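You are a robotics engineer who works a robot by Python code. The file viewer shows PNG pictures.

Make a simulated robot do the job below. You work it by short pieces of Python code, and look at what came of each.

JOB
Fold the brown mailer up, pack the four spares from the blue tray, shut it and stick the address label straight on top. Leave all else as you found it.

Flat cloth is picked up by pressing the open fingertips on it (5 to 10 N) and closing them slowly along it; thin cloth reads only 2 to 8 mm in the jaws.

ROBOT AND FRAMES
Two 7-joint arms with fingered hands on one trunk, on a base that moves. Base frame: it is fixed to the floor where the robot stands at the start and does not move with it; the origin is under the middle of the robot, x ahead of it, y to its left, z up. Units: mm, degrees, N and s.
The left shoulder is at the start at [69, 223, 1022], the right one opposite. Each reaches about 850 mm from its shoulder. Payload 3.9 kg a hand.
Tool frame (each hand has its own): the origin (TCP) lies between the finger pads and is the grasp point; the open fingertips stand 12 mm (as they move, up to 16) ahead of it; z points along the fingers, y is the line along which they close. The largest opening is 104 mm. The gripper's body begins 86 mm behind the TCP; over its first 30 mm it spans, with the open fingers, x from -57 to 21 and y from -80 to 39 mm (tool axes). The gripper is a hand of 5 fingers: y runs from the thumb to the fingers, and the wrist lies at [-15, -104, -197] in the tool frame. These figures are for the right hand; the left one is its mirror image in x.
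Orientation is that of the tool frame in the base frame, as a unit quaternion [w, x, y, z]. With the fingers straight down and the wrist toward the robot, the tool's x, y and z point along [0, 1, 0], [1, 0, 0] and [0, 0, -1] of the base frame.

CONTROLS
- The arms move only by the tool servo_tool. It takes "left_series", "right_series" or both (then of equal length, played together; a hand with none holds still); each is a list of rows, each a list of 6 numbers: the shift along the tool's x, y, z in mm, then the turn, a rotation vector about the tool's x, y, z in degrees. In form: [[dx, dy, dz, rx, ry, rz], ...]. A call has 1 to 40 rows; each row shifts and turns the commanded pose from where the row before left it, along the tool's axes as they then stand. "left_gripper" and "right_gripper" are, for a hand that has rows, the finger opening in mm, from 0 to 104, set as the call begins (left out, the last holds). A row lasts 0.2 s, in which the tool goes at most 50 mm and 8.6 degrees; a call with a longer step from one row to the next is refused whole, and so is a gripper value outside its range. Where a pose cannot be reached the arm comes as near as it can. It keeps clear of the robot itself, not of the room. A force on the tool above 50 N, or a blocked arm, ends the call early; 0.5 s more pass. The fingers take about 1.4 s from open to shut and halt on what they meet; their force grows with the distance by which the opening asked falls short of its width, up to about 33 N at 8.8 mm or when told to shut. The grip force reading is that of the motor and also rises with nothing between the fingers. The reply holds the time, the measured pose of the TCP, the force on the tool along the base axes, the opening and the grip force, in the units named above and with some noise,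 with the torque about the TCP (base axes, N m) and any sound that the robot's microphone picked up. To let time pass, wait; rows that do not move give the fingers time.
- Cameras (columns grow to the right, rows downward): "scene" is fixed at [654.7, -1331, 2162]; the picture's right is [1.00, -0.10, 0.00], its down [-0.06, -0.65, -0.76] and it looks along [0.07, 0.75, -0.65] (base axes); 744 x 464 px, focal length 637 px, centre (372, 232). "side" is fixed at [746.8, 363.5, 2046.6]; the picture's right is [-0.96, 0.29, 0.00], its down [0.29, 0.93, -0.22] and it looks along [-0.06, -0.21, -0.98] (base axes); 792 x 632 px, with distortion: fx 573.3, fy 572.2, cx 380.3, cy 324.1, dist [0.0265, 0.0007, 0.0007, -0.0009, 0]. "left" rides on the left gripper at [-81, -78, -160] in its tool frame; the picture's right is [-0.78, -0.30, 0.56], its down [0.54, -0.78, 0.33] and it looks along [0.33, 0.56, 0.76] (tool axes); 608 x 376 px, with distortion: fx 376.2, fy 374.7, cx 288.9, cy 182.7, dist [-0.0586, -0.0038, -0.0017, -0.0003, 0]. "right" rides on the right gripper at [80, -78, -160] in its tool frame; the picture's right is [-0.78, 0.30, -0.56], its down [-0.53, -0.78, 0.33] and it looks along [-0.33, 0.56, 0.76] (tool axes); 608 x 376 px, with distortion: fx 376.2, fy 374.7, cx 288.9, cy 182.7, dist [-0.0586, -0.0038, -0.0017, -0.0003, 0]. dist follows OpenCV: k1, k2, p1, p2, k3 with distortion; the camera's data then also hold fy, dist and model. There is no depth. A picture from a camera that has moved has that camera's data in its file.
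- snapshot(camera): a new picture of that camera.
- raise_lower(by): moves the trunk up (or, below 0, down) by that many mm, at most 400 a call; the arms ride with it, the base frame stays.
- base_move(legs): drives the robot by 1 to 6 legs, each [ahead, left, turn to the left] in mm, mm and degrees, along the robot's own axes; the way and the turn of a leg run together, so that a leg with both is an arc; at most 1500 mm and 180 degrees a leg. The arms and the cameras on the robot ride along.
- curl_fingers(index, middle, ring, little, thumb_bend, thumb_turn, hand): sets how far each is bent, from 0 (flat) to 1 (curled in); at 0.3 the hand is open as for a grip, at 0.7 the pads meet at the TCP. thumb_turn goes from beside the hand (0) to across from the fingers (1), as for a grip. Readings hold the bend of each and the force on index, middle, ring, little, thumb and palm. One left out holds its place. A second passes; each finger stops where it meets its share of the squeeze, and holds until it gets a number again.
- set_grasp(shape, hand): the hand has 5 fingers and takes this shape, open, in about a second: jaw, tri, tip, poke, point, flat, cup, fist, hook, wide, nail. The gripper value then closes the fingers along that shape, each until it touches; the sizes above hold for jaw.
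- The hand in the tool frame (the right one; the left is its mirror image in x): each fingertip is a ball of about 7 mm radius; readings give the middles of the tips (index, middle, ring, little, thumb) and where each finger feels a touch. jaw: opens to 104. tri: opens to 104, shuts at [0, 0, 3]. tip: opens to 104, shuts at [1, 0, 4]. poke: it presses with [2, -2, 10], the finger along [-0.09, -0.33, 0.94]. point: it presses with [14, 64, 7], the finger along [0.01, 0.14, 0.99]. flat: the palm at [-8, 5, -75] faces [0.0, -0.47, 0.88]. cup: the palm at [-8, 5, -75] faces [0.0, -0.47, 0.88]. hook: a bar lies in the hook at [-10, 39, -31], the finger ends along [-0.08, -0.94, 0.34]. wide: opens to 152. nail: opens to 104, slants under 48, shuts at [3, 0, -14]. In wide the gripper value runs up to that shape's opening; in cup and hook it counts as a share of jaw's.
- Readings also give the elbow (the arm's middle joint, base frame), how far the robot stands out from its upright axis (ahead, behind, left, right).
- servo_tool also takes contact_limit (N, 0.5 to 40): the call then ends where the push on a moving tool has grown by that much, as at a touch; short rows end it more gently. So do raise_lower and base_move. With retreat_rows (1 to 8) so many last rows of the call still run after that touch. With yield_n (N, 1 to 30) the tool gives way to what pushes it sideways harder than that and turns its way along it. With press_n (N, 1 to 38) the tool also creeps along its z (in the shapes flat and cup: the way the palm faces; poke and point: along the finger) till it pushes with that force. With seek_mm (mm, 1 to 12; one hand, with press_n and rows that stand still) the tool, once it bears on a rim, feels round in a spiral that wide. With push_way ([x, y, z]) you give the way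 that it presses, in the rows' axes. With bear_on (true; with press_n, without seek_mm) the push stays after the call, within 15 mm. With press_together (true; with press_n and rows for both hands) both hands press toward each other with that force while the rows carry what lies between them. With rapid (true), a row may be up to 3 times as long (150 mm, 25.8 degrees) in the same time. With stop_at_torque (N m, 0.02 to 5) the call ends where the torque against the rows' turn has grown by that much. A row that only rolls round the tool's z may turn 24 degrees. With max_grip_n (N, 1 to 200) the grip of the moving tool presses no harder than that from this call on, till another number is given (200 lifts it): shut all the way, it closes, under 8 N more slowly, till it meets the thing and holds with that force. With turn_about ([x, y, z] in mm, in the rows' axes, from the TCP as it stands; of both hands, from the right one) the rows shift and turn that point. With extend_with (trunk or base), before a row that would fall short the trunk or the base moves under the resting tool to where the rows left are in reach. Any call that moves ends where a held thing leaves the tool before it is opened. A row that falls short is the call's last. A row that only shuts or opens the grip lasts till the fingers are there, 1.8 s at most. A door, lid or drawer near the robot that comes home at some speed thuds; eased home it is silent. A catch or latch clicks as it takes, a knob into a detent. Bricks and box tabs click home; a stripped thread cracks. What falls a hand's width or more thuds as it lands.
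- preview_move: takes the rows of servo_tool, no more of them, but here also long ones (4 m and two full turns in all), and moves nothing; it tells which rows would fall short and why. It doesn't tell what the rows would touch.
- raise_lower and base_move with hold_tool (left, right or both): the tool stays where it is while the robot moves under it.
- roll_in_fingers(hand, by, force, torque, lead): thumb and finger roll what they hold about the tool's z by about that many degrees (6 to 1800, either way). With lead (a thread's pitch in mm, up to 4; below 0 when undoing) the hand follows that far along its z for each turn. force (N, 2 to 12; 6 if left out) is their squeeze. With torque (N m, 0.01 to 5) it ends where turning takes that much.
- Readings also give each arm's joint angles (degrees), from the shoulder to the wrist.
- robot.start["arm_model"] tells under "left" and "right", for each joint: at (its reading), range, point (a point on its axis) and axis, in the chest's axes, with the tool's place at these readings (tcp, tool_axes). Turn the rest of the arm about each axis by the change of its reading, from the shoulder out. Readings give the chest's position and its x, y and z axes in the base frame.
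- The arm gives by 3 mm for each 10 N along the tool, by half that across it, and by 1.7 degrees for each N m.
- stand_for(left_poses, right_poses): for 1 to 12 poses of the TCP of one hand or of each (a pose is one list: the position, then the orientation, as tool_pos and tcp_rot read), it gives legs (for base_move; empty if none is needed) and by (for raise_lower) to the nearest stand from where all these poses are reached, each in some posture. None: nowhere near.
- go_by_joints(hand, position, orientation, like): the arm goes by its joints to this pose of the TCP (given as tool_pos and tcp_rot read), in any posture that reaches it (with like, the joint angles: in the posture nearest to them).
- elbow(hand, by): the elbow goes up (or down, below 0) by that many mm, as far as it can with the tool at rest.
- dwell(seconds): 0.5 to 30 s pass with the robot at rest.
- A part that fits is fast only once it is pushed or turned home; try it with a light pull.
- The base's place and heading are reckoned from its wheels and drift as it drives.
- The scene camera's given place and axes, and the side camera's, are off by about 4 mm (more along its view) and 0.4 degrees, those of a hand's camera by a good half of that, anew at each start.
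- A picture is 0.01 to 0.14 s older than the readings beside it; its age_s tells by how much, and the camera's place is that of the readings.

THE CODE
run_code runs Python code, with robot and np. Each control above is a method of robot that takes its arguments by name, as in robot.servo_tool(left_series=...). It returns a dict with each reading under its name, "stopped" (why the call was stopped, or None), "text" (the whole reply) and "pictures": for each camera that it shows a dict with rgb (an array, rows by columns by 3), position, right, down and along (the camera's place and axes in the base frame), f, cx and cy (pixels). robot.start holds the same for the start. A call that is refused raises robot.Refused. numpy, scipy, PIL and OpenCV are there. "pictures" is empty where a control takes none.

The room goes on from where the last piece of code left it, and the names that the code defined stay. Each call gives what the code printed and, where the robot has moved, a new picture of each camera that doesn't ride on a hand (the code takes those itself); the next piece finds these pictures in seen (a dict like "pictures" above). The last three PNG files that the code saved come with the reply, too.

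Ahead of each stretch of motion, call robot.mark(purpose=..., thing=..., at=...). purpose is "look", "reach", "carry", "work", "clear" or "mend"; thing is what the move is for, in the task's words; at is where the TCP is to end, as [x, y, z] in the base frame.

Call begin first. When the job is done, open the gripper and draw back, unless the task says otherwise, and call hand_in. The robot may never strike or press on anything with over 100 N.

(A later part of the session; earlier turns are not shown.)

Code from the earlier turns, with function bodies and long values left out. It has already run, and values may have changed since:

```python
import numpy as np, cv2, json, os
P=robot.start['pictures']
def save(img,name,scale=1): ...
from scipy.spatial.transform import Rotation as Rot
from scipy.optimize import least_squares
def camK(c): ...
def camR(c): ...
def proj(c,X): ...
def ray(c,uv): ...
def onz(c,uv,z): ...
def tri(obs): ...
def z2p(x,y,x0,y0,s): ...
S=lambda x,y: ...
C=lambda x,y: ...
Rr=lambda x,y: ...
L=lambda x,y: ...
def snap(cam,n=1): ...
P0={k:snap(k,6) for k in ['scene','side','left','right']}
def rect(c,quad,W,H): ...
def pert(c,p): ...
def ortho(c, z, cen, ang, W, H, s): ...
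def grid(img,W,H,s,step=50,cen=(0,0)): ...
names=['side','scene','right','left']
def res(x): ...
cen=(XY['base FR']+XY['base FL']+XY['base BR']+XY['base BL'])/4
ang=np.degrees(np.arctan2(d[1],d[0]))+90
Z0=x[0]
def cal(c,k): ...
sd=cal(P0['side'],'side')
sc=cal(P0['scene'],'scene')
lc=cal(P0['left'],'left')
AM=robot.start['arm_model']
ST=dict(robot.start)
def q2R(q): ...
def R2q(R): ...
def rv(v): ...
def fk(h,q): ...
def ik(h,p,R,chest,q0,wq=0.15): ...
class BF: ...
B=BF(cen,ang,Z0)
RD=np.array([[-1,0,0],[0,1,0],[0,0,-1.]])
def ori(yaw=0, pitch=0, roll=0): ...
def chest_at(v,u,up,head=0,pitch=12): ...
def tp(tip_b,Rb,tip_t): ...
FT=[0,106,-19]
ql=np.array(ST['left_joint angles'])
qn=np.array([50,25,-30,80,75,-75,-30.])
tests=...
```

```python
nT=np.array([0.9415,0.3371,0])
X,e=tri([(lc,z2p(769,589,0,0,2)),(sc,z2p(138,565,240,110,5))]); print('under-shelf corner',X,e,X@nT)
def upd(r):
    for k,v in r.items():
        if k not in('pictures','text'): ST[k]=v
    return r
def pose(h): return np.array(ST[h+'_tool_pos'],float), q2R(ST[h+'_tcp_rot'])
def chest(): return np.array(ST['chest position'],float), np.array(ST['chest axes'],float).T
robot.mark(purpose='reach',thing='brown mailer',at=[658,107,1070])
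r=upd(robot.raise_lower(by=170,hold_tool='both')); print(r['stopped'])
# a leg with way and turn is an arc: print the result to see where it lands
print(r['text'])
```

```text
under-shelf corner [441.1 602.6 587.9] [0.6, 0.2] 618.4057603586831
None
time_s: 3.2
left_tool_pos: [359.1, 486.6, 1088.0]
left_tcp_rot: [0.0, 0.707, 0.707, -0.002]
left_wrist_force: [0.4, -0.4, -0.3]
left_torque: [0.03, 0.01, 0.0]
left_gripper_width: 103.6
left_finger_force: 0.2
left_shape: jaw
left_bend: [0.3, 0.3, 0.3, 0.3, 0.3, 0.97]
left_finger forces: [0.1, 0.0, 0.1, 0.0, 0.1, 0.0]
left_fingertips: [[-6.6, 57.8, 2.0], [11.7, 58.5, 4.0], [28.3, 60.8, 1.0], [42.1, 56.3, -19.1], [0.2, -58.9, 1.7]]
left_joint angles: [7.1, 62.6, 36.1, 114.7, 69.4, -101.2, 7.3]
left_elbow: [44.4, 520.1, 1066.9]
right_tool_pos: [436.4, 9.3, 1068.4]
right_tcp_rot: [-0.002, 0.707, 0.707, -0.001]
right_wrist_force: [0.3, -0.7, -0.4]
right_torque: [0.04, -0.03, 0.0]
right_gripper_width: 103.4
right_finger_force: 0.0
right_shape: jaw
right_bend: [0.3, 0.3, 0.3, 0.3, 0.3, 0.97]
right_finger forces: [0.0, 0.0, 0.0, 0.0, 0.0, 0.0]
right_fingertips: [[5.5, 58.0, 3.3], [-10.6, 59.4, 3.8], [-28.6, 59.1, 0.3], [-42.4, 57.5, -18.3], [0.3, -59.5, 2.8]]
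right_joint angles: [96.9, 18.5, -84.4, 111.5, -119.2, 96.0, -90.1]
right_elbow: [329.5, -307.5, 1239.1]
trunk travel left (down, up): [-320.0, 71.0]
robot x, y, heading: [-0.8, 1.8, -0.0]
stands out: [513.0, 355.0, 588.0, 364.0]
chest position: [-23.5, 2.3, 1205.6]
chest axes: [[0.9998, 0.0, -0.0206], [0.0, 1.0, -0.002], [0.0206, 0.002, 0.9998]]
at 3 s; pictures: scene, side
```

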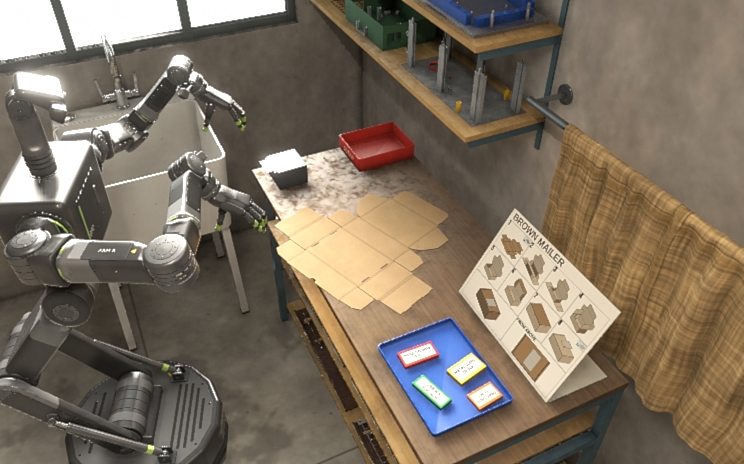

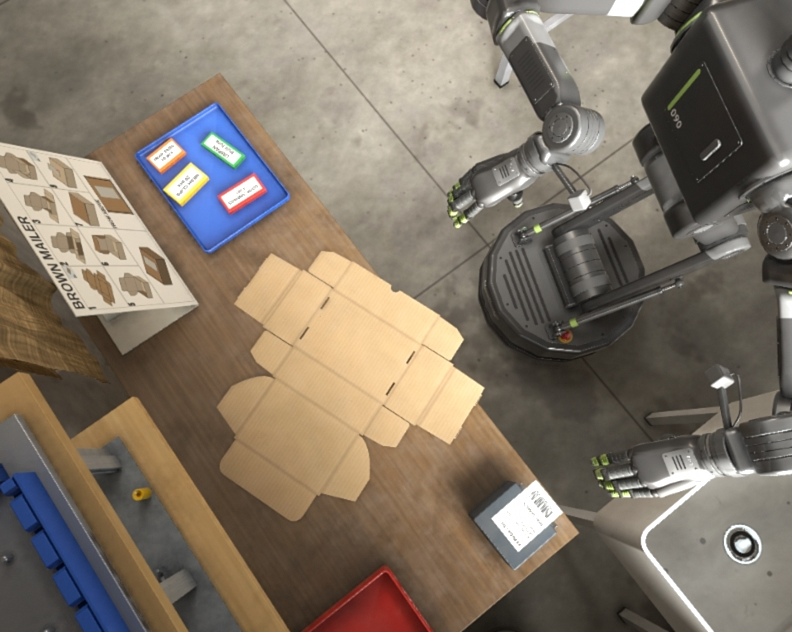

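```python
print(onz(sd,[[497,82]],0))
goal=B.w([-105,-470,0])[:2]; th=29
d=goal-np.array(ST['robot x, y, heading'][:2])
hh=np.radians(th/2); al=np.array([[np.cos(hh),np.sin(hh)],[-np.sin(hh),np.cos(hh)]])@d/(np.sin(hh)/hh)
print(goal,al)
robot.mark(purpose='reach',thing='brown mailer',at=[680,130,1070])
r=upd(robot.base_move(legs=[[float(al[0]),float(al[1]),th]])); print(r['text'])
```

```text
[[-119.8 -886.6    0. ]]
[303.9 -88. ] [ 275.5 -165. ]
time_s: 5.9
left_tool_pos: [382.8, 509.1, 1090.1]
left_tcp_rot: [-0.001, 0.511, 0.859, -0.002]
left_wrist_force: [0.1, -0.6, -0.7]
left_torque: [0.0, 0.0, -0.02]
left_gripper_width: 103.6
left_finger_force: 0.0
left_shape: jaw
left_bend: [0.3, 0.3, 0.3, 0.3, 0.3, 0.97]
left_finger forces: [0.1, 0.1, 0.1, 0.0, 0.0, 0.1]
left_fingertips: [[-6.6, 57.8, 2.0], [11.7, 58.5, 4.0], [28.3, 60.8, 1.0], [42.1, 56.3, -19.1], [0.2, -58.9, 1.7]]
left_joint angles: [7.2, 62.7, 36.0, 114.7, 69.5, -101.2, 7.3]
left_elbow: [90.8, 387.8, 1069.8]
right_tool_pos: [680.2, 128.8, 1069.2]
right_tcp_rot: [0.0, 0.51, 0.86, -0.002]
right_wrist_force: [-0.2, 0.7, -0.2]
right_torque: [-0.01, 0.03, -0.05]
right_gripper_width: 103.4
right_finger_force: 0.1
right_shape: jaw
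right_bend: [0.3, 0.3, 0.3, 0.3, 0.3, 0.97]
right_finger forces: [0.0, 0.1, 0.1, 0.0, 0.0, 0.0]
right_fingertips: [[5.5, 58.0, 3.3], [-10.6, 59.4, 3.8], [-28.6, 59.1, 0.3], [-42.4, 57.5, -18.3], [0.3, -59.5, 2.8]]
right_joint angles: [96.9, 18.6, -84.4, 111.6, -119.2, 96.1, -90.1]
right_elbow: [739.3, -201.7, 1239.2]
trunk travel left (down, up): [-320.0, 72.0]
robot x, y, heading: [304.3, -86.9, 28.3]
stands out: [513.0, 355.0, 588.0, 364.0]
chest position: [280.4, -98.6, 1206.2]
chest axes: [[0.8778, 0.4786, -0.0212], [-0.4787, 0.878, -0.0016], [0.0178, 0.0115, 0.9998]]
at 6 s; pictures: scene, side
```

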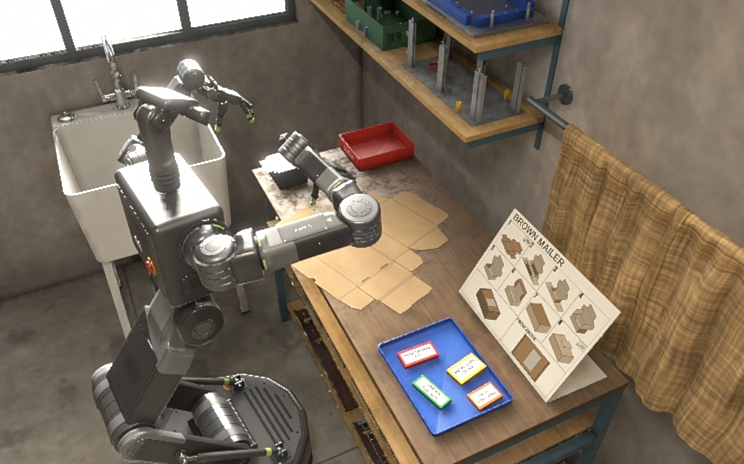

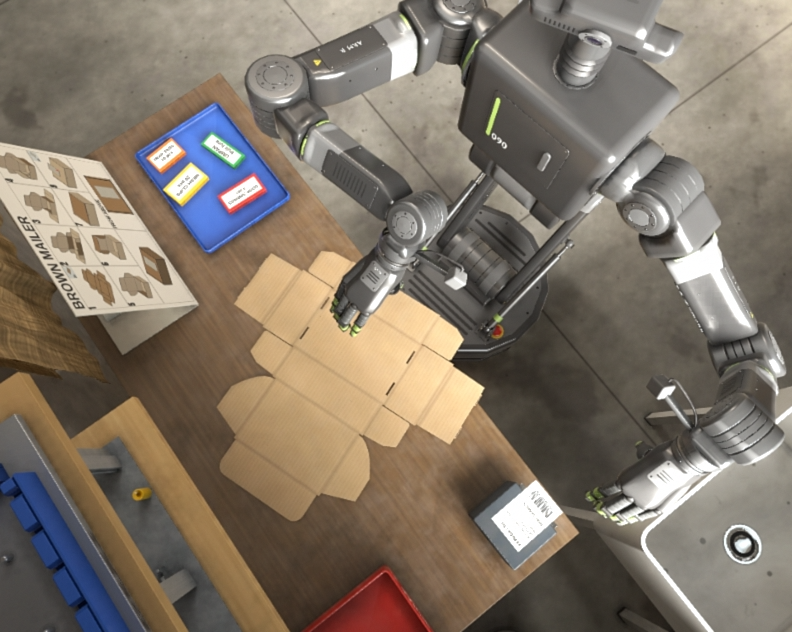

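```python
P1={k:snap(k,3) for k in ['left','right']}
save(P1['left']['rgb'],'a.png',2); save(P1['right']['rgb'],'b.png',2)
save(np.vstack([grid(ortho(P1[k],Z0,cen,ang,640,460,1.6),640,460,1.6) for k in ['left','right']]),'c.png')
```

```text
at 6 s; pictures: a.png, b.png, c.png
```

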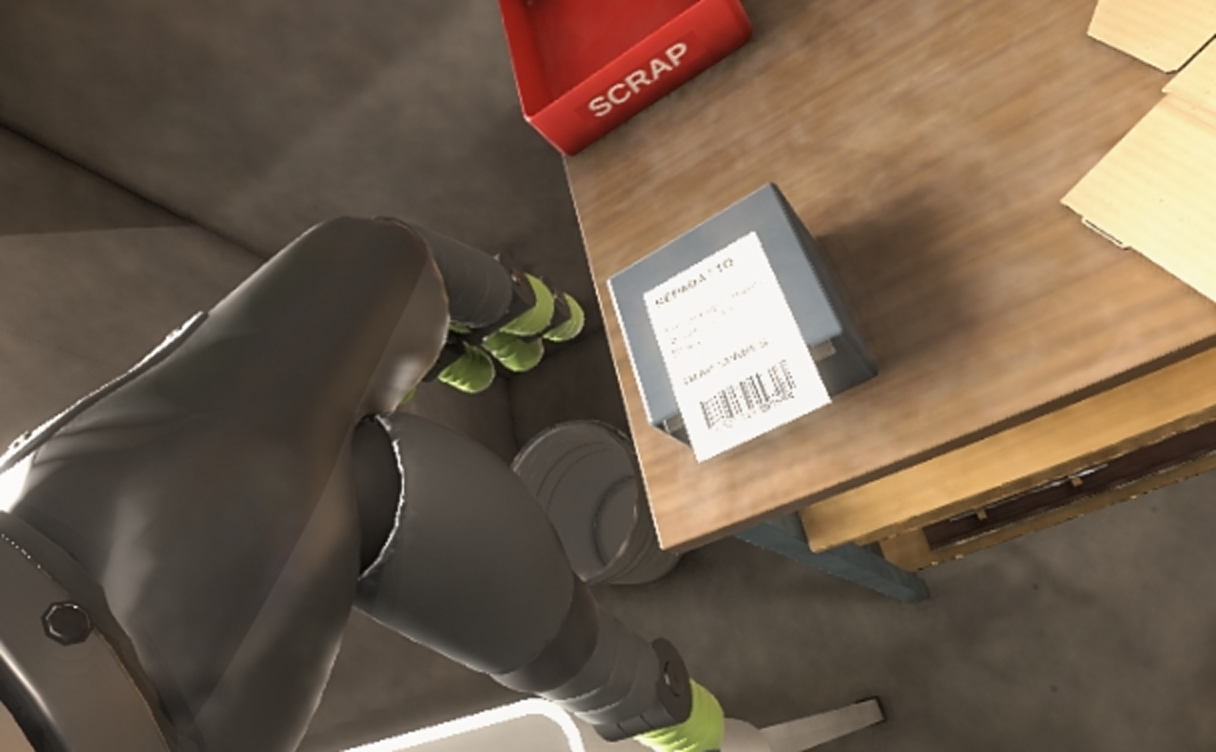

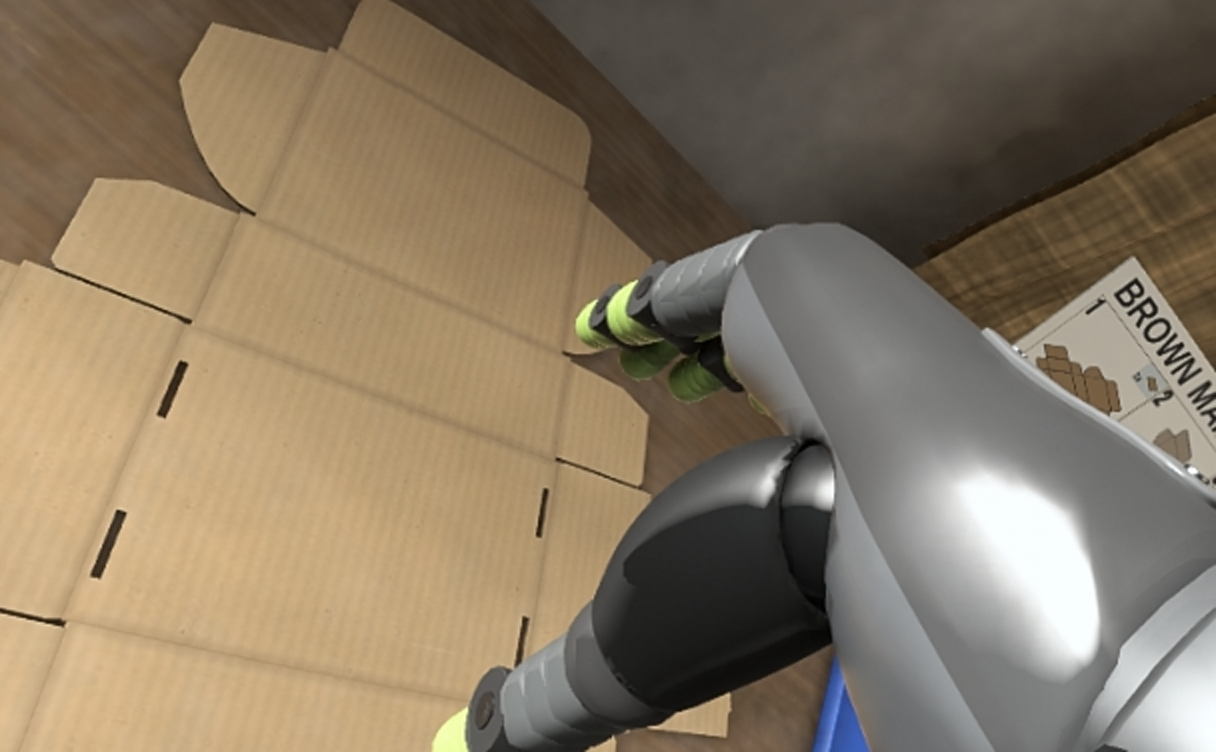

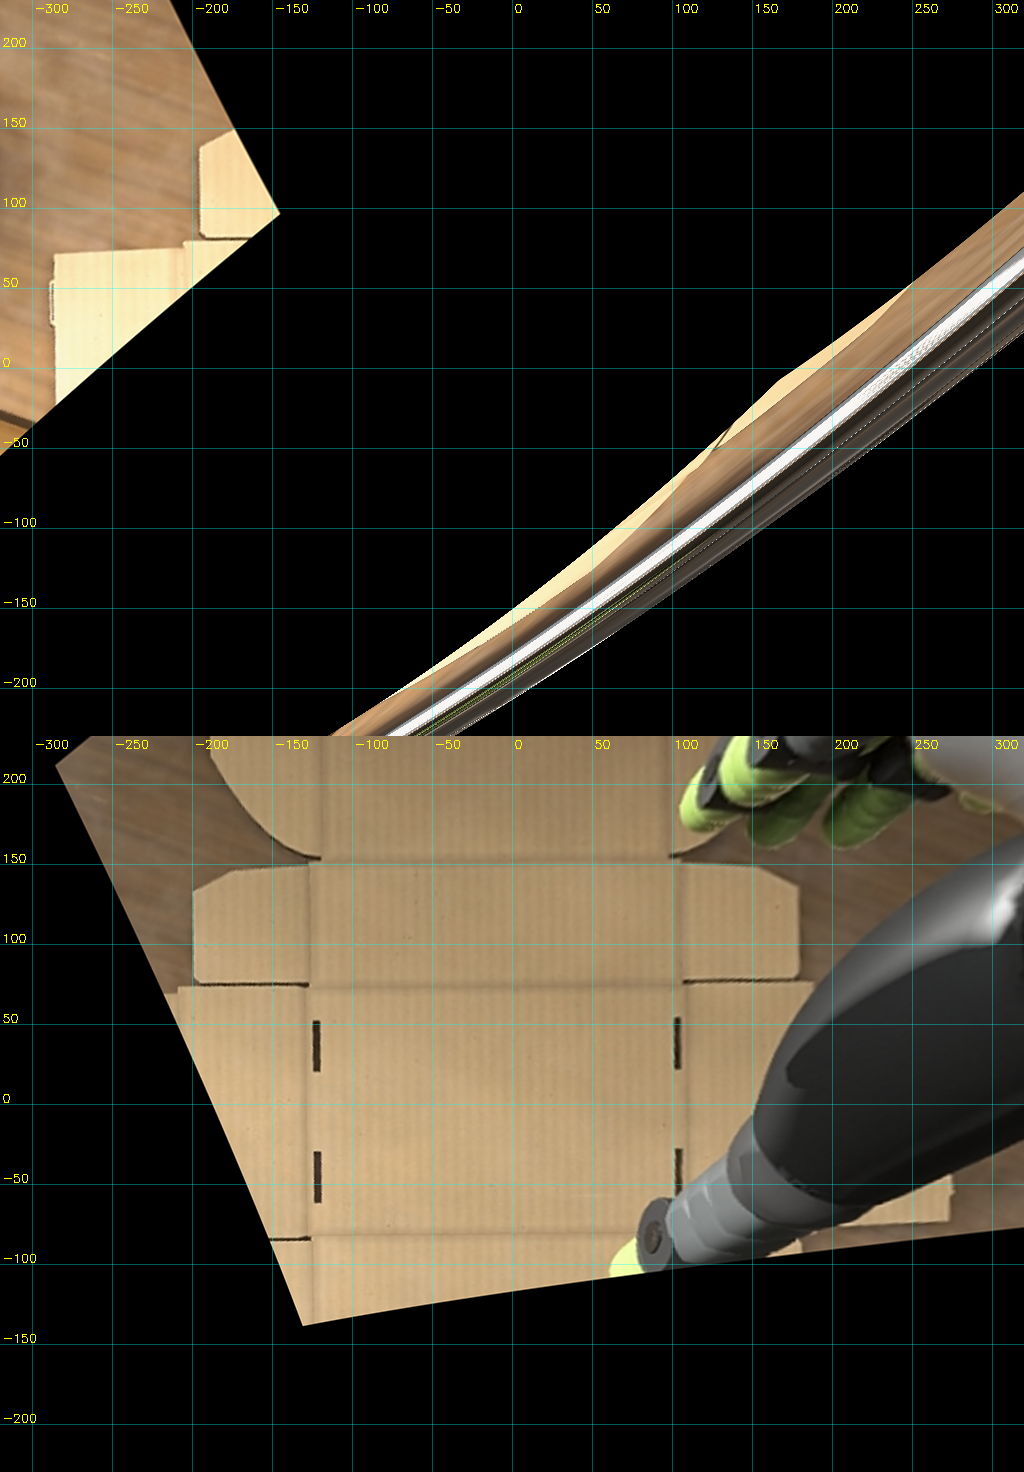

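```python
def O(cam,ep,x,y,x0=0,y0=0,s=2): return (cam,ep,z2p(x,y,x0,y0,s))
Sd=lambda x,y:O('side',0,x,y,200,230,4); Sd2=lambda x,y:O('side',0,x,y,460,350,4)
Sc=lambda x,y:O('scene',0,x,y,240,110,5)
R0=lambda x,y:O('right',0,x,y); L0=lambda x,y:O('left',0,x,y); R1=lambda x,y:O('right',1,x,y); L1=lambda x,y:O('left',1,x,y)
obs={'base FR':[Sd(533,233),Sc(590,885),R0(524,210)],
'base FL':[Sd(888,458),Sc(329,697),R0(178,197),R1(64,623)],
'base BR':[Sd(372,465),Sc(770,755),R0(474,35),R1(557,459)],
'base BL':[Sd(732,701),Sc(510,583),R1(190,322)],
'Rflap F':[Sd(286,93),Sc(803,1021),R0(676,209),R1(727,737)],
'Rflap B':[Sd(137,296),Sc(962,892),R0(630,72)],
'Lflap F':[Sd(1138,632),Sc(174,579),L0(1031,215)],
'Lflap B':[Sd(1000,857),Sc(337,484),L0(805,189),L1(1062,203)],
'lid wingL':[Sd(622,1085),Sc(655,420),L0(633,62),R1(212,23)],
'lid wingR':[Sd(68,709),Sc(1042,650)],
'slotBL':[Sd(762,636),Sc(466,615),R0(160,23),R1(173,390)],
'slotFL':[Sd(843,509),Sc(377,672),R0(178,139),R1(108,544)],
'slotBR':[Sd(417,412),Sc(721,780),R0(479,73),R1(542,512)],
'slotFR':[Sd(501,292),Sc(629,848),R0(506,164)],
'ear BL':[Sd(783,868),Sc(497,497),L0(762,47),R1(96,179),L1(1088,35)],
'*table':[Sd2(475,732),Sc(58,300),L0(628,618),L1(663,549)],
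'*lab FL':[Sd2(233,808),L0(511,392),L1(643,295)],
'*lab FR':[Sd2(124,676),L0(580,299),L1(754,231)],
'*lab NR':[Sd2(302,521),L0(699,395),L1(830,401)],
'*lab NL':[Sd2(413,653),L0(617,501),L1(699,461),Sc(94,260)],
'*disp FR':[Sd2(54,676),L0(581,259),L1(772,183),Sc(333,275)],
'*disp NR':[Sd2(222,533),L0(684,342),L1(843,331)],
'*disp NL':[Sd2(384,732),L0(562,493),L1(651,424)],
}
obs['ear BL']=[o for o in obs['ear BL'] if not(o[0]=='left' and o[1]==0)]
def xf(c,T):
    # carry a camera from the start frame into the present odometry frame
    c2=dict(c); Rz=rv([0,0,T[2]]); piv=np.array([304,-87,0.])
    c2['position']=Rz@(c['position']-piv)+piv+np.array([T[0],T[1],0])
    for k in('right','down','along'): c2[k]=Rz@c[k]
    return c2
keys=list(obs)
def getcams(x):
    cp=x[1:25].reshape(4,6); T=x[25:28]; cams={}
    for i,k in enumerate(names):
        cams[k,0]=xf(pert(P[k],cp[i]),T)
        if k in P1: cams[k,1]=pert(P1[k],cp[i])
    return cams
def res(x,show=False):
    cams=getcams(x); cp=x[1:25].reshape(4,6); X=x[28:].reshape(-1,3); r=[]
    for j,k in enumerate(keys):
        e=[]
        for cam,ep,uv in obs[k]:
            d=proj(cams[cam,ep],X[j])[0]-uv; r+=list(d/0.6); e.append(round(float(np.linalg.norm(d)),1))
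        r.append((X[j,2]-x[0])/0.3 if k[0]!='*' else 0)
        if show: print(k,X[j],e)
    for i in range(4):
        s=1 if i<2 else 0.6
        r+=list(cp[i,:3]/(np.array([3,3,5])*s))+list(cp[i,3:]/(0.3*s))
    return np.array(r)
X0=[tri([((P if ep==0 else P1)[c],uv) for c,ep,uv in obs[k]])[0] for k in keys]
sol=least_squares(res,np.r_[820,np.zeros(27),np.ravel(X0)],loss='soft_l1'); x=sol.x
np.set_printoptions(precision=2); print(x[0],x[1:25].reshape(4,6),x[25:28]); res(x,True); np.set_printoptions(precision=1)
CP=dict(zip(names,x[1:25].reshape(4,6))); TO=x[25:28].copy(); PT=dict(zip(keys,x[28:].reshape(-1,3)))
def cal(c,k): return xf(pert(c,CP[k]),TO) if k in('side','scene') else pert(c,CP[k])
cen=np.mean([PT[k][:2] for k in ('slotBL','slotFL','slotBR','slotFR')],0)
d=PT['Rflap F']+PT['Rflap B']-PT['Lflap F']-PT['Lflap B']; ang=np.degrees(np.arctan2(d[1],d[0]))+90
Z0=x[0]; B=BF(cen,ang,Z0); print(cen,ang,Z0)
for k in keys: print(k,B.l(PT[k]))
```

```text
818.4839517106852 [[-0.26  0.3  -0.45  0.02  0.14  0.3 ]
 [ 0.16 -1.04  0.81 -0.24 -0.15  0.12]
 [ 0.16  0.2   8.59  0.01 -0.07  0.01]
 [-0.21  0.46 -2.69  0.02 -0.07 -0.3 ]] [-5.01  4.41  0.14]
base FR [742.43  -1.26 818.46] [0.0, 0.3, 0.1]
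base FL [591.72 176.32 818.53] [0.3, 0.4, 0.3, 0.2]
base BR [861.82 100.02 818.45] [0.2, 0.2, 0.8, 0.8]
base BL [710.67 278.14 818.48] [0.2, 0.6, 0.2]
Rflap F [ 854.17 -120.06  818.47] [0.3, 0.1, 0.5, 0.5]
Rflap B [961.18 -29.02 818.51] [0.2, 0.3, 0.3]
Lflap F [492.11 305.22 818.47] [0.2, 0.5, 0.0]
Lflap B [599.19 396.44 818.46] [0.1, 0.8, 0.4, 0.5]
lid wingL [820.09 449.25 818.46] [0.2, 1.3, 0.2, 0.3]
lid wingR [1048.48  181.49  818.48] [0.1, 0.2]
slotBL [684.98 249.18 818.53] [0.4, 0.9, 0.8, 0.4]
slotFL [623.27 196.88 818.56] [0.1, 0.4, 0.6, 0.3]
slotBR [830.12  79.66 818.47] [0.4, 0.2, 0.3, 0.3]
slotFR [768.6   26.78 818.49] [0.2, 0.1, 0.2]
ear BL [708.87 369.44 818.46] [0.4, 0.2, 0.5, 0.2]
*table [402.81 637.17 811.97] [0.2, 0.7, 1.6, 0.5]
*lab FL [546.21 620.18 892.04] [0.2, 0.3, 0.2]
*lab FR [575.83 549.97 891.47] [0.2, 0.4, 0.3]
*lab NR [469.66 507.02 890.82] [0.2, 0.1, 0.1]
*lab NL [441.02 577.84 889.31] [1.0, 0.3, 0.7, 0.8]
*disp FR [607.25 540.5  888.34] [0.3, 0.4, 0.1, 0.5]
*disp NR [508.18 501.86 886.08] [0.2, 0.9, 0.5]
*disp NL [464.83 610.03 887.73] [0.6, 0.4, 0.2]
[726.7 138.1] 40.40025792876723 818.4839517106852
base FR [116.3 -78.4  -0. ]
base FL [-116.6  -78.1    0. ]
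base BR [116.6  78.2  -0. ]
base BL [-117.    78.5   -0. ]
Rflap F [279.2 -70.3  -0. ]
Rflap B [279.2  70.2   0. ]
Lflap F [-279.3  -70.4   -0. ]
Lflap B [-279.4   70.3   -0. ]
lid wingL [-176.4  272.7   -0. ]
lid wingR [175.5 273.1  -0. ]
slotBL [-111.6   40.2    0. ]
slotFL [-111.8  -40.7    0.1]
slotBR [111.5  40.8  -0. ]
slotFR [111.9 -40.3   0. ]
ear BL [-187.7  136.3   -0. ]
*table [-590.    76.8   -6.5]
*lab FL [-484.1  175.    73.6]
*lab FR [-411.4  152.    73. ]
*lab NR [-447.6   43.3   72.3]
*lab NL [-520.    67.4   70.8]
*disp FR [-383.9  169.8   69.9]
*disp NR [-418.7   69.3   67.6]
*disp NL [-529.1  106.4   69.2]
at 6 s; pictures: none, as the robot has not moved
```

```python
from scipy.spatial.transform import Slerp
from scipy.ndimage import gaussian_filter1d
def bpose(h):
    p,R=pose(h); return B.l(p),B.R.T@R
def dense(wps,blend=0):
    ps=np.array([w[0] for w in wps],float); Rs=Rot.from_matrix(np.array([w[1] for w in wps]))
    L=[max(np.linalg.norm(ps[i+1]-ps[i]),np.degrees((Rs[i].inv()*Rs[i+1]).magnitude())*5,1e-3) for i in range(len(ps)-1)]
    s=np.r_[0,np.cumsum(L)]; n=max(int(s[-1]),8); t=np.linspace(0,s[-1],n)
    p=np.stack([np.interp(t,s,ps[:,i]) for i in range(3)],1); R=Slerp(s,Rs)(np.clip(t,0,s[-1]))
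    if blend>0 and len(wps)>2:
        k=min(int(4*blend)+1,n-1)
        def sm(a):
            e=np.vstack([2*a[0]-a[k:0:-1],a,2*a[-1]-a[-2:-k-2:-1]])
            return gaussian_filter1d(e,blend,axis=0,radius=k)[k:-k]
        p=sm(p); q=R.as_quat()
        for i in range(1,n):
            if q[i]@q[i-1]<0:q[i]*=-1
        R=Rot.from_quat(sm(q))
    return p,R,s[-1]
def timed(wps,speed=30,blend=12,n=None,ease=True):
    p,R,Lt=dense(wps,blend)
    if n is None: n=int(np.ceil(Lt/speed))+(2 if ease and Lt>speed else 0)
    n=max(n,1); w=np.ones(n)
    if ease and n>=4: w[0]=w[-1]=0.35; w[1]=w[-2]=0.75
    f=np.cumsum(w)/w.sum()*(len(p)-1); ii=np.arange(len(p))
    pp=np.stack([np.interp(f,ii,p[:,i]) for i in range(3)],1); RR=Slerp(ii,R)(np.clip(f,0,len(p)-1)).as_matrix()
    return list(zip(pp,RR))
def torows(start,seq):
    p,R=start; rows=[]
    for p2,R2 in seq:
        rows.append([float(a) for a in np.r_[R.T@(p2-p),np.degrees(Rot.from_matrix(R.T@R2).as_rotvec())]]); p,R=p2,R2
    return rows
def plan(left=None,right=None,speed=30,blend=12,ease=True,n=None):
    W={h:[bpose(h)]+[(np.array(p,float),R) for p,R in w] for h,w in(('left',left),('right',right)) if w}
    if n is None: n=max(len(timed(w,speed,blend,ease=ease)) for w in W.values())
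    return {h:timed(w,speed,blend,n,ease) for h,w in W.items()}
def brief(r=None,hands=('left','right')):
    if r is not None:
        if r.get('stopped'): print('STOPPED:',r['stopped'])
        for ln in r['text'].split('\n'):
            k=ln.split(':')[0]
            if not(k.startswith('left_') or k.startswith('right_') or k in('time_s','trunk travel left (down, up)','robot x, y, heading','stands out','chest position','chest axes')): print('  #',ln)
            elif 'mean' in k or 'touch' in k: print('  #',ln)
    for h in hands:
        p,R=bpose(h)
        print(h,'p',p,'F',np.array(ST[h+'_wrist_force'])@B.R,'w',ST[h+'_gripper_width'],'ff',ST[h+'_finger forces'],'q',np.round(ST[h+'_joint angles']))
def tips(h):
    p,R=bpose(h); return np.array(ST[h+'_fingertips'])@R.T+p
def run(seqs,lg=None,rg=None,quiet=False,**kw):
    rows={h:torows(bpose(h),s) for h,s in seqs.items()}; n=len(next(iter(rows.values())))
    for i in range(0,n,40):
        a={h+'_series':rw[i:i+40] for h,rw in rows.items()}
        if i==0:
            if lg is not None:a['left_gripper']=lg
            if rg is not None:a['right_gripper']=rg
        r=upd(robot.servo_tool(**a,**kw))
        if r['stopped']: break
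    if not quiet: brief(r,list(seqs))
    return r
def prev(seqs):
    a={}
    for h,s in seqs.items():
        if len(s)>40: s=[s[int(round(i))] for i in np.linspace(0,len(s)-1,40)]
        a[h+'_series']=torows(bpose(h),s)
    r=robot.preview_move(**a); print(r['text']); return r
def mark(purpose,thing,pb): robot.mark(purpose=purpose,thing=thing,at=[float(round(a)) for a in B.w(pb)])
pR=np.array([45,40,130.]); RR_=ori(10)
q,e,ea,pp=ik('right',B.w(pR),B.R@RR_,chest(),qn); print(q,e,ea,B.l(pp[3]))
mark('reach','brown mailer',pR)
try:
    r=upd(robot.go_by_joints(hand='right',position=[float(a) for a in B.w(pR)],orientation=R2q(B.R@RR_),like=[float(a) for a in q])); brief(r)
except robot.Refused as ex: print('refused',ex)
```

```text
[ 59.1  22.8 -57.3  97.1  38.8 -80.4  36.6] 0.002855857224133172 0.002151689320477466 [ 282.7 -262.5  232.4]
left p [-507.4  -20.9  270.4] F [ 0.9 -0.2 -0.2] w 103.6 ff [0.0, 0.1, 0.0, 0.0, 0.0, 0.1] q [   7.   63.   36.  115.   70. -101.    7.]
right p [ 45.8  39.7 131.1] F [0.9 0.6 0.6] w 104.0 ff [0.0, 0.1, 0.0, 0.0, 0.1, 0.1] q [ 58.  22. -56.  97.  39. -81.  36.]
at 13 s; pictures: scene, side
```

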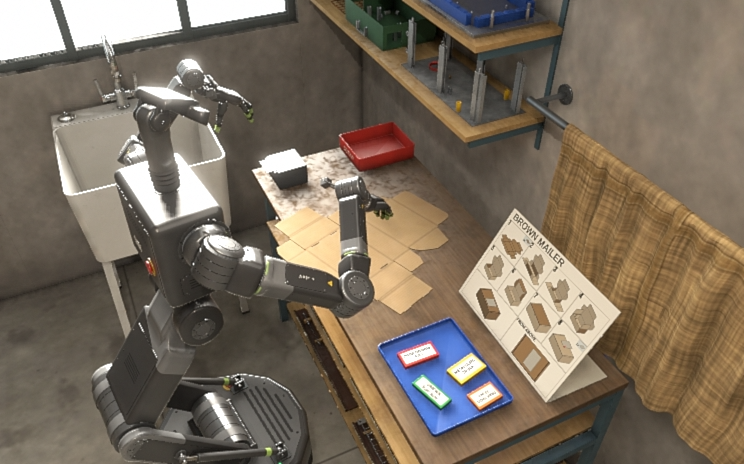

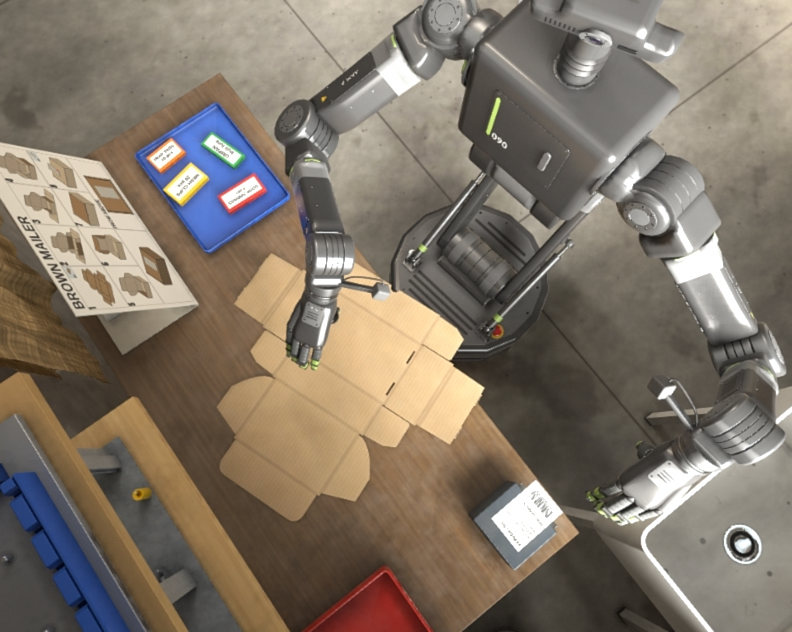

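```python
mark('reach','front wall of the mailer',[-150,-200,-80])
r=upd(robot.set_grasp(shape='flat',hand='left')); brief(r,['left']); print(ST['left_fingertips'],ST['left_bend'])
a=snap('left',2); b=snap('right',2); sdd=snap('side',2); scc=snap('scene',2)
save(np.vstack([a['rgb'],b['rgb']]),'a.png',2)
save(sdd['rgb'][390:560,540:792],'b.png',4); save(scc['rgb'][50:150,170:290],'c.png',8)
```

```text
left p [-507.4  -20.9  270.4] F [-0.4 -0.2 -0.6] w 0.1 ff [0.1, 0.0, 0.0, 0.0, 0.0, 0.0] q [   7.   63.   36.  115.   70. -101.    7.]
[[-11.1, 90.2, -17.5], [11.2, 101.1, -14.9], [31.4, 92.5, -17.5], [52.8, 69.5, -30.4], [-47.6, 52.3, -45.3]] [0.04, 0.03, 0.06, 0.08, 0.34, 0.16]
at 14 s; pictures: scene, side, a.png, b.png, c.png
```

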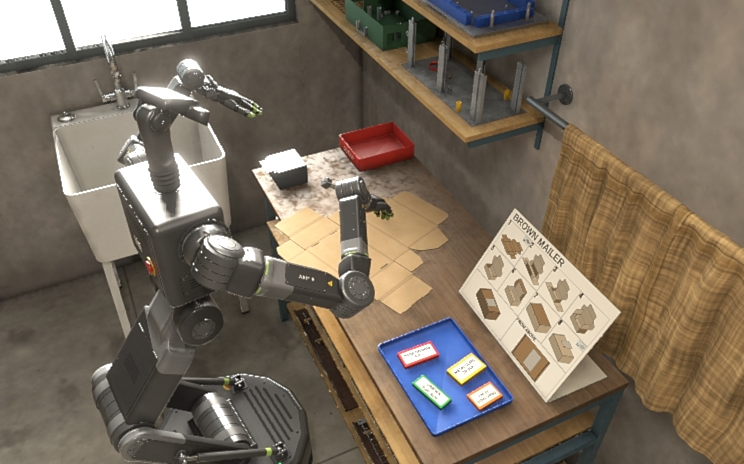

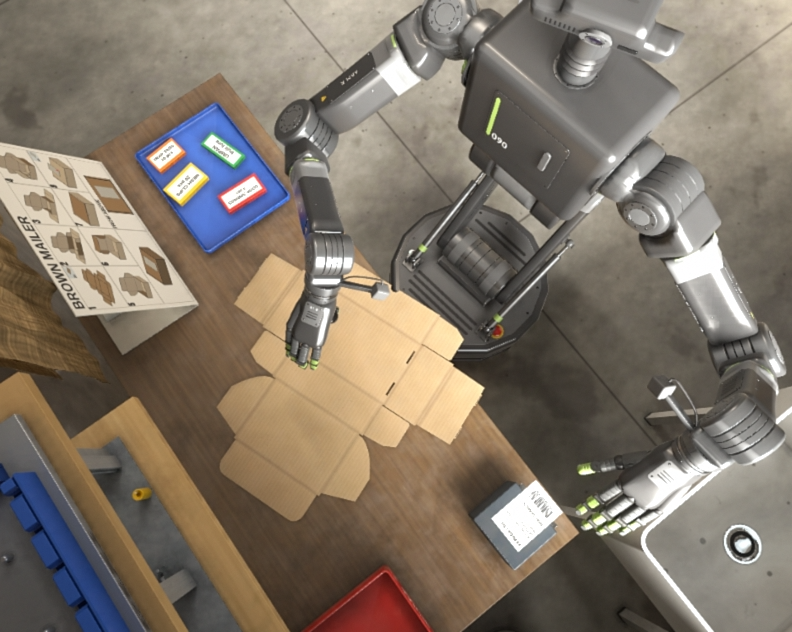

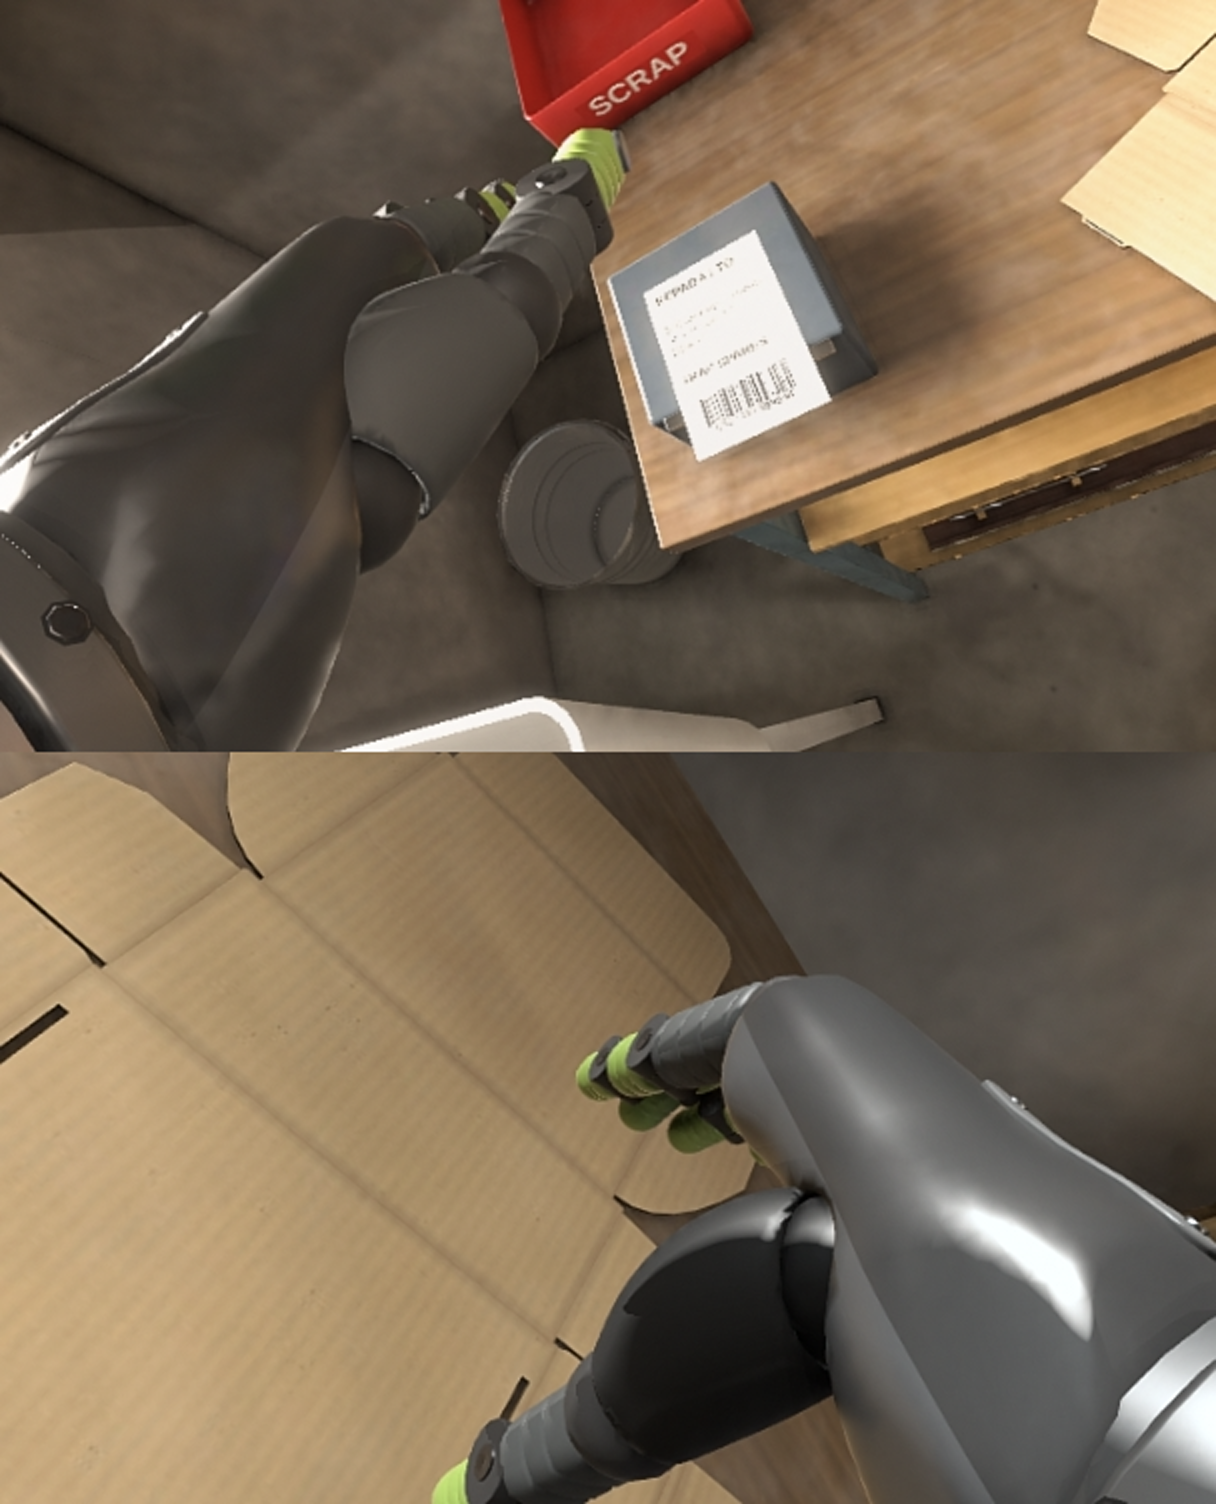

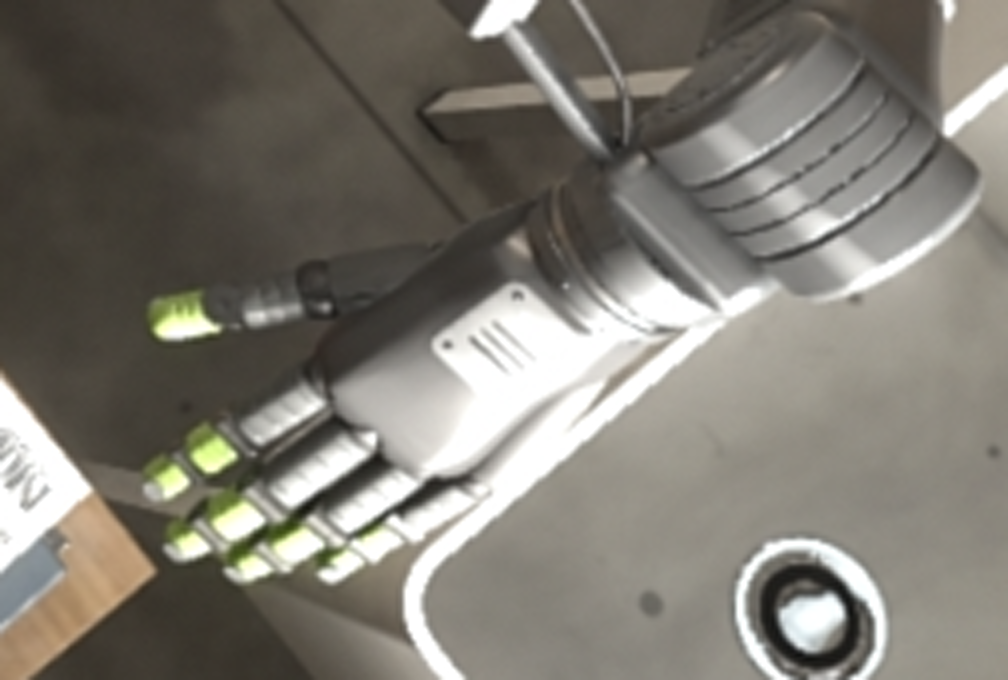

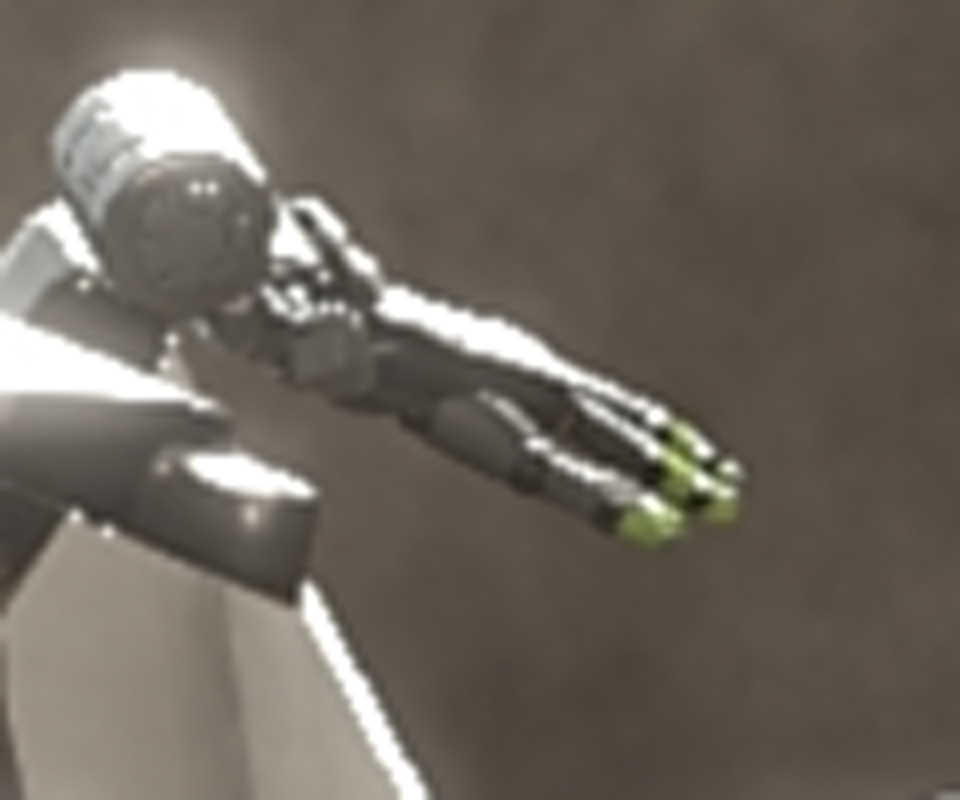

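```python
FLAT_L=np.array(ST['left_fingertips']); 
def tipw(tipb,R,tt): return (np.array(tipb,float)-R@np.array(tt,float),R)
RL=ori(-60,25); lt=FLAT_L[3]
wl=[tipw([-270,-190,130],ori(-45,20),lt),tipw([-125,-190,5],RL,lt),tipw([-100,-180,-26],RL,lt)]
wr=[([45,40,28],ori(10))]
sq=plan(left=wl,right=wr,speed=38,blend=25); print(len(sq['left'])); r=prev(sq)
for p,R in sq['left'][::2]:
    q,e,ea,pp=ik('left',B.w(p),B.R@R,chest(),np.array(ST['left_joint angles']))
    print(np.round(p+R@FLAT_L[1]),np.round(q),'elb',np.round(B.l(pp[3])),'wr',np.round(B.l(pp[5])))
```

```text
19
left hand would fall short: row 6, 7, 8, 9, 10, 11, 12 (row 6: joint 4 at its end (1 is at the shoulder); short by 13.0 mm and 1.0 degrees; another posture of the arm reaches the last pose; with extend_with the robot looks for a place from which the rows are in reach)
left fingertips at the last pose, as now bent (base frame): [[529.0, 27.0, 792.0], [547.0, 44.0, 794.0], [544.0, 67.0, 791.0], [527.0, 96.0, 794.0], [474.0, 10.0, 800.0]]
right fingertips at the last pose, as now bent (base frame): [[818.0, 179.0, 842.0], [831.0, 169.0, 841.0], [844.0, 158.0, 845.0], [855.0, 147.0, 864.0], [748.0, 85.0, 843.0]]
[-488.   72.  280.] [-15.  70.  47. 116.  77. -88.  10.] elb [-628. -361.  289.] wr [-539. -128.  461.]
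[-442.   31.  254.] [-20.  60.  52. 128.  76. -87.   8.] elb [-612. -395.  242.] wr [-516. -173.  423.]
[-389.  -18.  225.] [-25.  47.  53. 140.  74. -85.   3.] elb [-581. -441.  192.] wr [-490. -222.  380.]
[-337.  -69.  197.] [-28.  33.  52. 144.  77. -83. -10.] elb [-532. -490.  150.] wr [-482. -254.  333.]
[-286. -120.  168.] [-32.  15.  50. 144.  82. -83. -32.] elb [-447. -549.  118.] wr [-479. -288.  270.]
[-236. -172.  138.] [-43.  -2.  44. 144.  84. -77. -58.] elb [-363. -624.  141.] wr [-451. -342.  207.]
[-183. -197.   98.] [-55.   1.  23. 144.  75. -57. -67.] elb [-385. -665.  188.] wr [-394. -362.  171.]
[-127. -203.   51.] [-49.  41. -13. 139.  26. -20. -13.] elb [-562. -545.  212.] wr [-341. -352.  138.]
[ -74. -205.    2.] [-35.  37. -26. 128.  28. -18. -20.] elb [-534. -514.  161.] wr [-302. -336.   82.]
[ -49. -198.  -27.] [-30.  32. -30. 121.  30. -17. -25.] elb [-509. -505.  136.] wr [-279. -327.   52.]
at 14 s; pictures: scene, side
```

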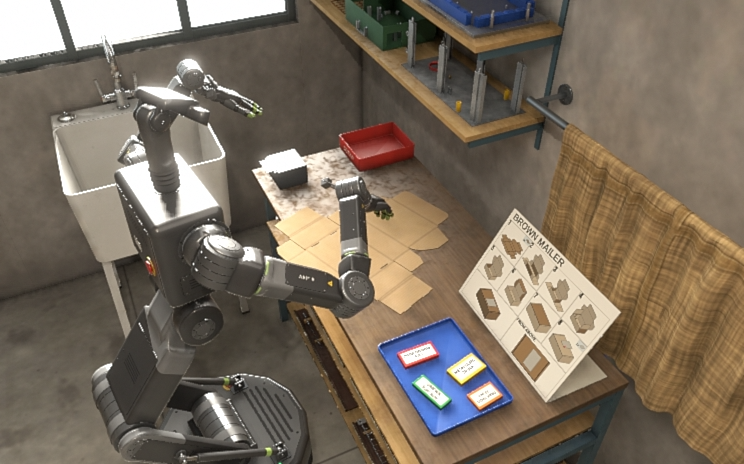

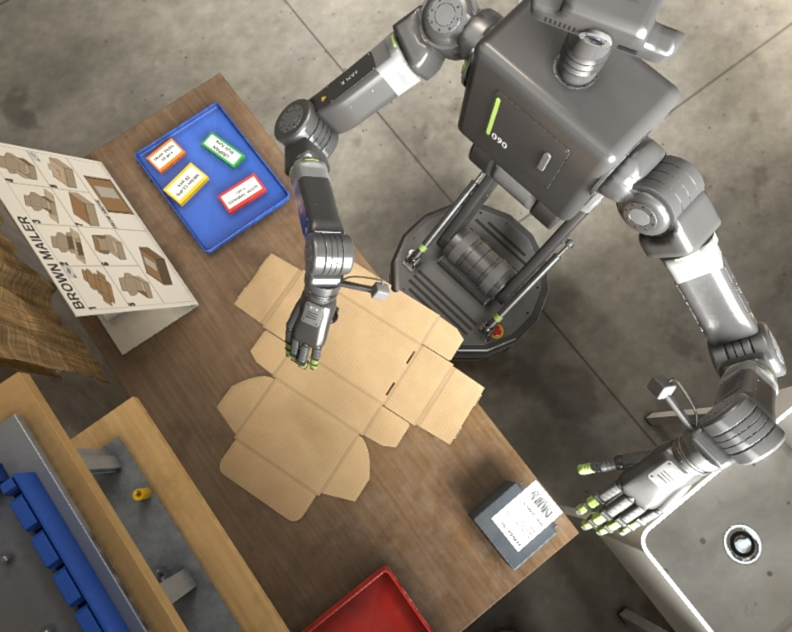

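```python
wl=[tipw([-300,10,150],ori(-50,18),lt),tipw([-150,-160,55],RL,lt),tipw([-105,-185,10],RL,lt),tipw([-100,-180,-26],RL,lt)]
sq=plan(left=wl,right=wr,speed=38,blend=20); print(len(sq['left'])); r=prev(sq)
def iktrace(h,seq,step=2,tt=None):
    q=np.array(ST[h+'_joint angles'],float)
    for p,R in seq[::step]+[seq[-1]]:
        q,e,ea,pp=ik(h,B.w(p),B.R@R,chest(),q)
        print(np.round(p+(R@tt if tt is not None else 0)),np.round(q),round(e),'elb',np.round(B.l(pp[3])),'wr',np.round(B.l(pp[5])))
iktrace('left',sq['left'],2,lt)
```

```text
19
every row is in reach
left fingertips at the last pose, as now bent (base frame): [[529.0, 27.0, 792.0], [547.0, 44.0, 794.0], [544.0, 67.0, 791.0], [527.0, 95.0, 794.0], [474.0, 9.0, 800.0]]
right fingertips at the last pose, as now bent (base frame): [[818.0, 179.0, 842.0], [831.0, 169.0, 841.0], [844.0, 158.0, 845.0], [855.0, 147.0, 864.0], [748.0, 85.0, 843.0]]
[-533.   57.  293.] [-14.  71.  45. 115.  77. -87.  10.] 0 elb [-628. -359.  291.] wr [-539. -123.  459.]
[-476.   48.  257.] [-19.  65.  44. 123.  77. -78.   5.] 0 elb [-620. -380.  262.] wr [-516. -138.  410.]
[-410.   36.  217.] [-20.  57.  36. 128.  75. -70.  -3.] 0 elb [-602. -399.  223.] wr [-489. -150.  353.]
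[-345.   22.  177.] [-19.  49.  27. 129.  73. -63. -15.] 0 elb [-579. -415.  187.] wr [-462. -157.  295.]
[-287.   -6.  142.] [-21.  42.  19. 131.  71. -58. -26.] 0 elb [-553. -437.  158.] wr [-432. -173.  244.]
[-242.  -56.  113.] [-28.  33.  14. 135.  65. -55. -32.] 0 elb [-522. -485.  140.] wr [-399. -217.  208.]
[-197. -106.   85.] [-35.  28.   6. 137.  60. -48. -39.] 0 elb [-502. -529.  141.] wr [-365. -260.  172.]
[-153. -154.   55.] [-39.  33. -10. 136.  50. -32. -37.] 0 elb [-523. -535.  161.] wr [-330. -302.  134.]
[-110. -181.    9.] [-34.  32. -24. 128.  34. -23. -29.] 0 elb [-511. -525.  146.] wr [-289. -327.   87.]
[-100. -180.  -26.] [-29.  33. -31. 121.  28. -16. -21.] 0 elb [-512. -500.  137.] wr [-279. -327.   52.]
[-100. -180.  -26.] [-28.  35. -34. 121.  21. -15. -13.] 0 elb [-519. -490.  139.] wr [-279. -327.   52.]
at 14 s; pictures: scene, side
```

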